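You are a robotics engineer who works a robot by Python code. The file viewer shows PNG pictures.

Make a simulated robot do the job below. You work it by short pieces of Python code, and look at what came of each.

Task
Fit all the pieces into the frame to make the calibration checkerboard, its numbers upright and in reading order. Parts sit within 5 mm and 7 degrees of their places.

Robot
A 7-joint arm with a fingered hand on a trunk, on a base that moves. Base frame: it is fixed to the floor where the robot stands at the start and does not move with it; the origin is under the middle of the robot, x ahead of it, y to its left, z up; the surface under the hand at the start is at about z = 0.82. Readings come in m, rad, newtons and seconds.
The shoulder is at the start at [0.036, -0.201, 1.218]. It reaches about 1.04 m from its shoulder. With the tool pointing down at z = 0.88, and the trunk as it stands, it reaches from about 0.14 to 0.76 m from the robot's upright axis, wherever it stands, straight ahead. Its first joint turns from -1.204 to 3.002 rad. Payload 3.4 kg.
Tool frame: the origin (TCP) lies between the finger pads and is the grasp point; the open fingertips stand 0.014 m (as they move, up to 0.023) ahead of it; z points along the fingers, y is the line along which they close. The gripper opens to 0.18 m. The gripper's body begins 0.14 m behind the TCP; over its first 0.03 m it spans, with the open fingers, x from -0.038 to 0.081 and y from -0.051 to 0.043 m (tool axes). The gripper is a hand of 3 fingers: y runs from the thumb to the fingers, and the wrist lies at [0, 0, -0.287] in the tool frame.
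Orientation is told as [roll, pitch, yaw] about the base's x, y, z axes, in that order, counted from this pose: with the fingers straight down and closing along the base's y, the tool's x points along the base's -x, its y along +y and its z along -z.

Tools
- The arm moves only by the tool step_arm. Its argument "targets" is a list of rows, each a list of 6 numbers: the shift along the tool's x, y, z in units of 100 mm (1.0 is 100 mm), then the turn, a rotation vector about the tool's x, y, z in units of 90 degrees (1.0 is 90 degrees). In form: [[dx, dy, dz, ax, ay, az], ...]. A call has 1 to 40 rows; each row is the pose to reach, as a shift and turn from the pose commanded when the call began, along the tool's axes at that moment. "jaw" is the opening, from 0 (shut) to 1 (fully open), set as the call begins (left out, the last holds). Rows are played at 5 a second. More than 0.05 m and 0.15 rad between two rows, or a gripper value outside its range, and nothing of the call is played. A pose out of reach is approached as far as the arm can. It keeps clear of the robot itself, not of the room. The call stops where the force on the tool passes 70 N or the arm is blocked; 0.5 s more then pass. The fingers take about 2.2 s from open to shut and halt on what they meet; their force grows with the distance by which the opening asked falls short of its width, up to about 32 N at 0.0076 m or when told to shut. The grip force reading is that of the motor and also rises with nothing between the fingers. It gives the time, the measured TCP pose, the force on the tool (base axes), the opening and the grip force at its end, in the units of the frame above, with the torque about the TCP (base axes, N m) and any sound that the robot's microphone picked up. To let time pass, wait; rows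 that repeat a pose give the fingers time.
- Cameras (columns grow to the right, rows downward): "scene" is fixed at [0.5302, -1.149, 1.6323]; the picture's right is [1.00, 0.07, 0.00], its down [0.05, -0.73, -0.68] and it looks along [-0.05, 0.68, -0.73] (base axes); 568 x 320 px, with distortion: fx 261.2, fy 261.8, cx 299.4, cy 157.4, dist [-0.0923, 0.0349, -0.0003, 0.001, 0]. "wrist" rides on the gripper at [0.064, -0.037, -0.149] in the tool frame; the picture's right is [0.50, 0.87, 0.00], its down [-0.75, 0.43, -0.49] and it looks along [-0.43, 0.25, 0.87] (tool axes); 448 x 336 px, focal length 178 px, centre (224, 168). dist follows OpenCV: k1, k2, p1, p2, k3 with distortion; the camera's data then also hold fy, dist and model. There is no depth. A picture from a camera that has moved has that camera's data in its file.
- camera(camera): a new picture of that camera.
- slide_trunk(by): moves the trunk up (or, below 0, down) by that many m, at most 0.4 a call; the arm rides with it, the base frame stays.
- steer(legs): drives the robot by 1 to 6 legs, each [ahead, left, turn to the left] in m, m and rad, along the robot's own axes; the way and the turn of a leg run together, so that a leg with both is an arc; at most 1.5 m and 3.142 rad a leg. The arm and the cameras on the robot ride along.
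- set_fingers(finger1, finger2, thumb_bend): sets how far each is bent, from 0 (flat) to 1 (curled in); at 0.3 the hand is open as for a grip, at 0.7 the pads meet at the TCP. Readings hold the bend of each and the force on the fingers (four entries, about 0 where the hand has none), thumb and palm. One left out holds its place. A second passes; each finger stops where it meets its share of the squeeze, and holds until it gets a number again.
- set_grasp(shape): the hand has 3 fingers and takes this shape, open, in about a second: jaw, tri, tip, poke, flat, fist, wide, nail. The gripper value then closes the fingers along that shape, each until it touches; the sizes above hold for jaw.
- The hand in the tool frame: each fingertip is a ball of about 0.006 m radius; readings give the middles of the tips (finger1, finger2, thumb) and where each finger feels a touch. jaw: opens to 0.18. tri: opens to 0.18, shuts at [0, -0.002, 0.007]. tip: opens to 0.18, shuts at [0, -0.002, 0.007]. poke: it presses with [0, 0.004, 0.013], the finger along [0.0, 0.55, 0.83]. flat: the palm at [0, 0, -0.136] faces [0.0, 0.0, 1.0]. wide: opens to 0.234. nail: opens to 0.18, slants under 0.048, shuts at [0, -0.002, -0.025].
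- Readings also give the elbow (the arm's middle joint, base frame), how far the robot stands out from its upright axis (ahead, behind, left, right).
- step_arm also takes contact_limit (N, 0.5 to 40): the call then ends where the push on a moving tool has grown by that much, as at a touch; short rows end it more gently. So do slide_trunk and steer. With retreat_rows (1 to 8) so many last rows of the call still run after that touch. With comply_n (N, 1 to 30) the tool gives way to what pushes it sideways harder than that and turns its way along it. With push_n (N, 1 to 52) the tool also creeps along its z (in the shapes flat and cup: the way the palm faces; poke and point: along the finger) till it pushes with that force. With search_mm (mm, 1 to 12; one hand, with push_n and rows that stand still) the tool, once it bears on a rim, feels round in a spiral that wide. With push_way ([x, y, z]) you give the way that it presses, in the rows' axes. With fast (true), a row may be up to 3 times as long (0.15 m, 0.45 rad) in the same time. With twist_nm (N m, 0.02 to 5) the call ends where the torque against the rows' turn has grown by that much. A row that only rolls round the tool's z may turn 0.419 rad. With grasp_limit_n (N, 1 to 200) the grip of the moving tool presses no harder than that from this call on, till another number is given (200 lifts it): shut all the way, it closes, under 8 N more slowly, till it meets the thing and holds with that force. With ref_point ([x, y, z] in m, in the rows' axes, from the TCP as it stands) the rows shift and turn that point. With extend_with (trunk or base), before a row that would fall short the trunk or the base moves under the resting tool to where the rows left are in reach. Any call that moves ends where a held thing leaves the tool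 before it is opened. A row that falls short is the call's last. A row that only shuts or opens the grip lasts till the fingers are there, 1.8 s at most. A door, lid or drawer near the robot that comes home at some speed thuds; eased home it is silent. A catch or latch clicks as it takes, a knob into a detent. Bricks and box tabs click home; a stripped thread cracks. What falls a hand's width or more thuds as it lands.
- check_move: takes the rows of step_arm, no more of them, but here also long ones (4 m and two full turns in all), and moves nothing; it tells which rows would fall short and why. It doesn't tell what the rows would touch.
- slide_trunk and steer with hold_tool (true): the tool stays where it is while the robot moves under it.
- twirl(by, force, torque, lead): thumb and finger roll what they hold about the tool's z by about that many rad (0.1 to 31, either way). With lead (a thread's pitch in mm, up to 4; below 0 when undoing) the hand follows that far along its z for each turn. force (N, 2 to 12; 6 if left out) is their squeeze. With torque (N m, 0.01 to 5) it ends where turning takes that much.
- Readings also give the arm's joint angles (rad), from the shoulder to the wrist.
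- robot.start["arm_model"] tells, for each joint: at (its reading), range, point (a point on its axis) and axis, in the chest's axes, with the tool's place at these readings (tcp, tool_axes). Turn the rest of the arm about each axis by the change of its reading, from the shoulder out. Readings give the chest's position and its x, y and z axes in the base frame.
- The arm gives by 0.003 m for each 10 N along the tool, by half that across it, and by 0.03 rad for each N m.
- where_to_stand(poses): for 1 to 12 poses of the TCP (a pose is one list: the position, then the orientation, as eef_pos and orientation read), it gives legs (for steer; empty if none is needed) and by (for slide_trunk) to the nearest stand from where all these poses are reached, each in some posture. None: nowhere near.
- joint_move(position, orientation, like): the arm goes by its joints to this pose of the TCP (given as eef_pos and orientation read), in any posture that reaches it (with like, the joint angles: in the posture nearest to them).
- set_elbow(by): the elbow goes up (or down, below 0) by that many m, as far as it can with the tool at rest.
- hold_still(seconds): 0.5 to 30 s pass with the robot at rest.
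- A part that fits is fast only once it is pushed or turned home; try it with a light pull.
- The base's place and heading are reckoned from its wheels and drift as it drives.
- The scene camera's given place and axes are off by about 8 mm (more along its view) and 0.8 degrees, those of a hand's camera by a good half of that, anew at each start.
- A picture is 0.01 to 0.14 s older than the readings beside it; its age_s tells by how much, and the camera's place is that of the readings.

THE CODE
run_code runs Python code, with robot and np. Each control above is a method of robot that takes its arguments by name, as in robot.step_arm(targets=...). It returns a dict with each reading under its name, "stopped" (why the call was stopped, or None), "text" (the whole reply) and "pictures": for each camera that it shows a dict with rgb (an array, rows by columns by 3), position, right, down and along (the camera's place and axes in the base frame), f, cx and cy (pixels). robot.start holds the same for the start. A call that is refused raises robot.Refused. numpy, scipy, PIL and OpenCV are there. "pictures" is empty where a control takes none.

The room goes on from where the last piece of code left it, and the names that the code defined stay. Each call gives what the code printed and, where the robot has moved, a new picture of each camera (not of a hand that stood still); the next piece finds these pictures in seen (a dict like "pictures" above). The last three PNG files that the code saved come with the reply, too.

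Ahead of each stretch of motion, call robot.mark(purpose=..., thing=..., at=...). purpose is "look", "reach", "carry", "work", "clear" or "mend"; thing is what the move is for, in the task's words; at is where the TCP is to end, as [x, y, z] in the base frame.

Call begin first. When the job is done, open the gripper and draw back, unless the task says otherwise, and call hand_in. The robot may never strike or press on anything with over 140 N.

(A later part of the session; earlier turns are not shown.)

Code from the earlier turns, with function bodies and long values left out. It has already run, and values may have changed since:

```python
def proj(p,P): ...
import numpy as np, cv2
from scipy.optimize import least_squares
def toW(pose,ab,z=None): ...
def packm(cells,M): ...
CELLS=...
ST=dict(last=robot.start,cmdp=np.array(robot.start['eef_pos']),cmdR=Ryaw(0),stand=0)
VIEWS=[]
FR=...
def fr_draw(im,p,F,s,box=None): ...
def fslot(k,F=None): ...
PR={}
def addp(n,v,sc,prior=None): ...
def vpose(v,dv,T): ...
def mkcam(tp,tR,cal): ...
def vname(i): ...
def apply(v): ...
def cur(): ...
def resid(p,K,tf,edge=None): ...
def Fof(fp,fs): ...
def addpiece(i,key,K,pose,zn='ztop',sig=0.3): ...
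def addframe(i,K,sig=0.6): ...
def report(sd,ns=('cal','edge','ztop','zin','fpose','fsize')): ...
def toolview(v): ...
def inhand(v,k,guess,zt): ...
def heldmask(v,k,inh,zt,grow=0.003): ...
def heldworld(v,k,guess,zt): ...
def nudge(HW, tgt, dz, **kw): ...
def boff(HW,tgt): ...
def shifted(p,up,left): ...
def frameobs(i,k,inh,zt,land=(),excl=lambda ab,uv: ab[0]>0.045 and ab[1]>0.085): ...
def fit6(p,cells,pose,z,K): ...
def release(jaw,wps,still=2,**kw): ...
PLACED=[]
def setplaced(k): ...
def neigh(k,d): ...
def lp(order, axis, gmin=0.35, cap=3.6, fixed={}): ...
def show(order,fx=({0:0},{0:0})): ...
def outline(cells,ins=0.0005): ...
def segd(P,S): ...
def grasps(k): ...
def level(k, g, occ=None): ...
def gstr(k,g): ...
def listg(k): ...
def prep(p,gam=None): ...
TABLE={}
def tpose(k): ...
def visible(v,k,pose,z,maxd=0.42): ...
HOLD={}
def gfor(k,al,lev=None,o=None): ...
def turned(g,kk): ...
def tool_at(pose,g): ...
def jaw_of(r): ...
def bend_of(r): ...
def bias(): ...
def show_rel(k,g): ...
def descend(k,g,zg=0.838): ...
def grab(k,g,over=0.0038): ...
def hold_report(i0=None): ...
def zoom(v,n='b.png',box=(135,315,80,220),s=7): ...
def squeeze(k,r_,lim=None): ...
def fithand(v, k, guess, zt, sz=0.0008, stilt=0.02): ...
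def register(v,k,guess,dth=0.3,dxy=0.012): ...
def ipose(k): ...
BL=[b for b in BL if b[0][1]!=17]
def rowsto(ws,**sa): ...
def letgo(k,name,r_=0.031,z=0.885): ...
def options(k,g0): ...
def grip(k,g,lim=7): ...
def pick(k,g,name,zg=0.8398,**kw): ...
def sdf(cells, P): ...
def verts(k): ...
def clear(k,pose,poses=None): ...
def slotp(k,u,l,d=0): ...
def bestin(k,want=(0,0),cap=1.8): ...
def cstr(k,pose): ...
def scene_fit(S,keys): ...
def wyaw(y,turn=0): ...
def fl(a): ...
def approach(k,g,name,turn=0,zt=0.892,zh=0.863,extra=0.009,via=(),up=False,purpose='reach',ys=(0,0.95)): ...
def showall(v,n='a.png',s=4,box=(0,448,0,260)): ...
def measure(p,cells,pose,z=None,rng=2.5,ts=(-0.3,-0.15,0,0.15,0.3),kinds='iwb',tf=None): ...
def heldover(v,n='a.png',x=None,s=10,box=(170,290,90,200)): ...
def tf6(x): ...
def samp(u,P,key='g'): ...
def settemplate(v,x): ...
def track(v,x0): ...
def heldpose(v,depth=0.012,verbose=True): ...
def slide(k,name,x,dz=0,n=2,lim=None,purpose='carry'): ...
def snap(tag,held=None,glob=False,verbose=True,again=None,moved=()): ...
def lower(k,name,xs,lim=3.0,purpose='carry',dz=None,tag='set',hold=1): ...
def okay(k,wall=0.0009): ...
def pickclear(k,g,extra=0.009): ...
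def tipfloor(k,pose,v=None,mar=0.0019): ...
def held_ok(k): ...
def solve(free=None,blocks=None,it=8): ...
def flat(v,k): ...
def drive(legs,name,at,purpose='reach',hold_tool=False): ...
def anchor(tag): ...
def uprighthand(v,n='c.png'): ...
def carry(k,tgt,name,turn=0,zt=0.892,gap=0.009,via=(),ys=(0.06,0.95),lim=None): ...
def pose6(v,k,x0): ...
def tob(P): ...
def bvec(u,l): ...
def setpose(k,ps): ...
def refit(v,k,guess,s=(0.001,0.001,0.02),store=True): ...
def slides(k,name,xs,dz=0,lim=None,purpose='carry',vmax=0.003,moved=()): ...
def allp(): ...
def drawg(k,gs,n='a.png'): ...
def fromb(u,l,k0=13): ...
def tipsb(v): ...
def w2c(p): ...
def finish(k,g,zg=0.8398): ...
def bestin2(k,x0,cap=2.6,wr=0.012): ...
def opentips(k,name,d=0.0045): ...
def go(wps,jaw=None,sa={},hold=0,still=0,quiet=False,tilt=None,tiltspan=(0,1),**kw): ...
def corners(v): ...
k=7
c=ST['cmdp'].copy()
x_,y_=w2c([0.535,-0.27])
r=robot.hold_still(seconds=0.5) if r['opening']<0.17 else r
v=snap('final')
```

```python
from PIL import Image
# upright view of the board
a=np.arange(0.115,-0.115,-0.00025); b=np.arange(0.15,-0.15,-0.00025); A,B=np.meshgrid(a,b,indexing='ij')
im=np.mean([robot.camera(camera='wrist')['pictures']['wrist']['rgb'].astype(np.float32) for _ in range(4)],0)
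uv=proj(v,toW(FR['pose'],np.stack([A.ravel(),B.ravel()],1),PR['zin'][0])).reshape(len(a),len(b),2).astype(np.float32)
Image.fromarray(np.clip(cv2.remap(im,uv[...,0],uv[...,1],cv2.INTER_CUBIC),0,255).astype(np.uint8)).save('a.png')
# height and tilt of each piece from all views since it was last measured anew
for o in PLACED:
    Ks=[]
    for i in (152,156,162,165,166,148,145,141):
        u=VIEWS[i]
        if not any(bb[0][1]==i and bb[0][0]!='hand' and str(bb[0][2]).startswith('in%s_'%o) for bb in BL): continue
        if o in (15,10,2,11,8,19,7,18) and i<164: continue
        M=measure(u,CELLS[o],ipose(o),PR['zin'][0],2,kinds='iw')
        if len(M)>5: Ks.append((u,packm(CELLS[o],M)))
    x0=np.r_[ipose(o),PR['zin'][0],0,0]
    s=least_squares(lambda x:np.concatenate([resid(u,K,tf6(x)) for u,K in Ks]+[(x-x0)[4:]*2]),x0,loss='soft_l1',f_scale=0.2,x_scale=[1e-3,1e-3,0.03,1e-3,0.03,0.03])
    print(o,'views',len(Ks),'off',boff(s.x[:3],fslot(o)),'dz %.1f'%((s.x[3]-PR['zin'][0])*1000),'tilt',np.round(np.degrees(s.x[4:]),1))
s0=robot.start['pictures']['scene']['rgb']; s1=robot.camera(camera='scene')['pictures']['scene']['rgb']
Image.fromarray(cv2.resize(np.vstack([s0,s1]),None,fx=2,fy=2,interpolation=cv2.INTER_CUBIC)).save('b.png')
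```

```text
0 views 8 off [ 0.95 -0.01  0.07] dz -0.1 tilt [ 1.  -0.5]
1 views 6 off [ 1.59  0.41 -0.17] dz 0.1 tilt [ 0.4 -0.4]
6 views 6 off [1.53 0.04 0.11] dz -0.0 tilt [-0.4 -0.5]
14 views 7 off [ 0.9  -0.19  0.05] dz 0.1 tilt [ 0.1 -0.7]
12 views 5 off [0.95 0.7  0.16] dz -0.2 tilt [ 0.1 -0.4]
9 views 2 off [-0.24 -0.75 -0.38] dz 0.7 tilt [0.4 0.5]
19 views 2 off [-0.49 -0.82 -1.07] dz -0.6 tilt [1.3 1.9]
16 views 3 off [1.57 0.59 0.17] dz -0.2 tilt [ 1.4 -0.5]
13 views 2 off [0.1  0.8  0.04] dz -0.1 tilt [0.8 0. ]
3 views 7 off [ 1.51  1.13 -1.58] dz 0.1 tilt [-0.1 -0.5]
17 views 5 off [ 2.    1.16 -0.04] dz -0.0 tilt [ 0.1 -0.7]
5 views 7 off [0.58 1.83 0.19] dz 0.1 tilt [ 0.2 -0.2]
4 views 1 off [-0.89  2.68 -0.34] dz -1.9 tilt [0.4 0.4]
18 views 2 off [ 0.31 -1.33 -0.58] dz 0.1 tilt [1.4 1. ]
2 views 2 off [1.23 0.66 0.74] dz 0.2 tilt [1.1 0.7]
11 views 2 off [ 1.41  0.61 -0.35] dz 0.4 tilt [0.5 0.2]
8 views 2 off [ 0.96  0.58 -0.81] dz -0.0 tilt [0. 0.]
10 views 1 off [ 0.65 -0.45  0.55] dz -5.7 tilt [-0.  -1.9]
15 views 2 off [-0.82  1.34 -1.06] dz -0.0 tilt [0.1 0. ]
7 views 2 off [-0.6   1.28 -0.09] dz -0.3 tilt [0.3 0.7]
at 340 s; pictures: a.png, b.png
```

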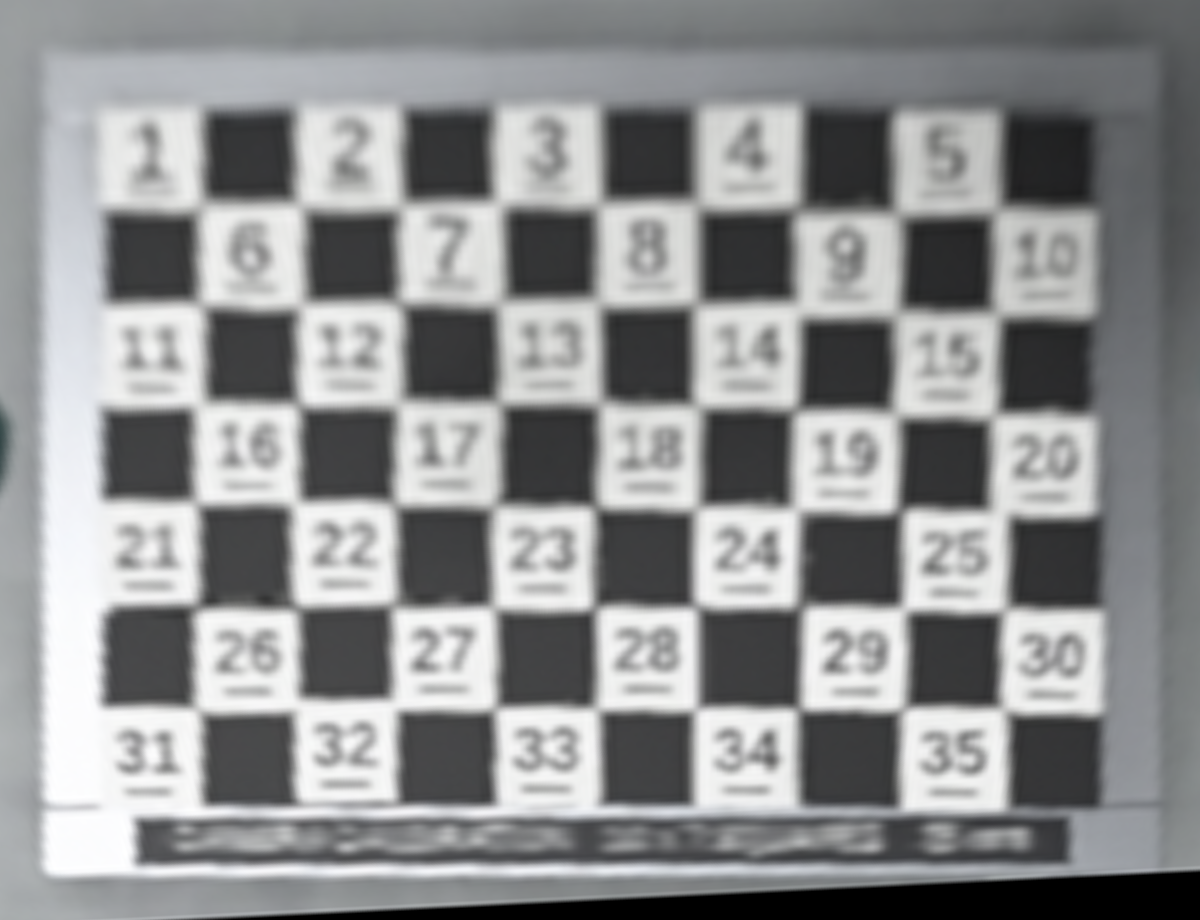

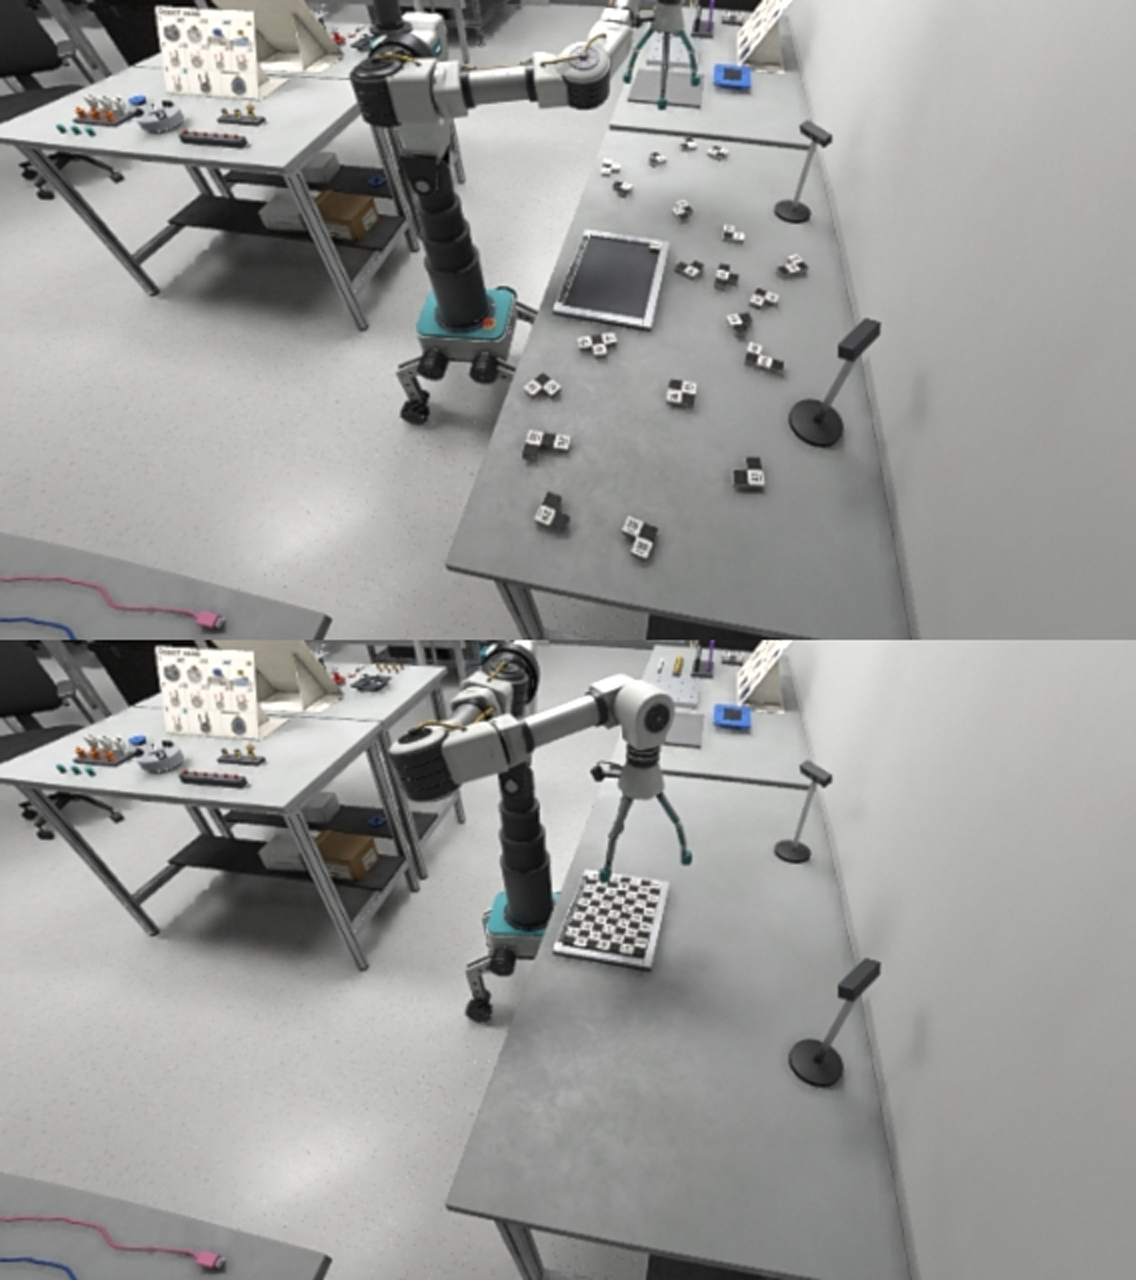

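```python
for o,ids in ((10,(164,165,166)),(4,(131,134,145,146,166))):
    Ks=[]
    for i in ids:
        u=VIEWS[i]; M=measure(u,CELLS[o],ipose(o),PR['zin'][0],1.5,ts=(-0.36,-0.24,-0.12,0,0.12,0.24,0.36),kinds='iw')
        if len(M)>3: Ks.append((u,packm(CELLS[o],M)))
    x0=np.r_[ipose(o),PR['zin'][0],0,0]
    s=least_squares(lambda x:np.concatenate([resid(u,K,tf6(x)) for u,K in Ks]+[(x-x0)[4:]*2]),x0,loss='soft_l1',f_scale=0.2,x_scale=[1e-3,1e-3,0.03,1e-3,0.03,0.03])
    print(o,'views',[len(K['uv']) for u,K in Ks],'off',boff(s.x[:3],fslot(o)),'dz %.1f'%((s.x[3]-PR['zin'][0])*1000),'tilt',np.round(np.degrees(s.x[4:]),1))
print(max(np.linalg.norm(boff(ipose(o),fslot(o))[:2]) for o in PLACED),max(abs(boff(ipose(o),fslot(o))[2]) for o in PLACED),len(PLACED),TABLE)
```

```text
10 views [8, 6, 28] off [-0.82  0.67  0.18] dz -0.7 tilt [0.3 2.9]
4 views [83, 84, 53, 39, 73] off [ 0.57  0.97 -0.36] dz 0.2 tilt [-0.1 -0.2]
2.3634931774811623 1.66 20 {}
at 340 s; pictures: none, as the robot has not moved
```

Request:
hand_in()

```text
Handed in.
```

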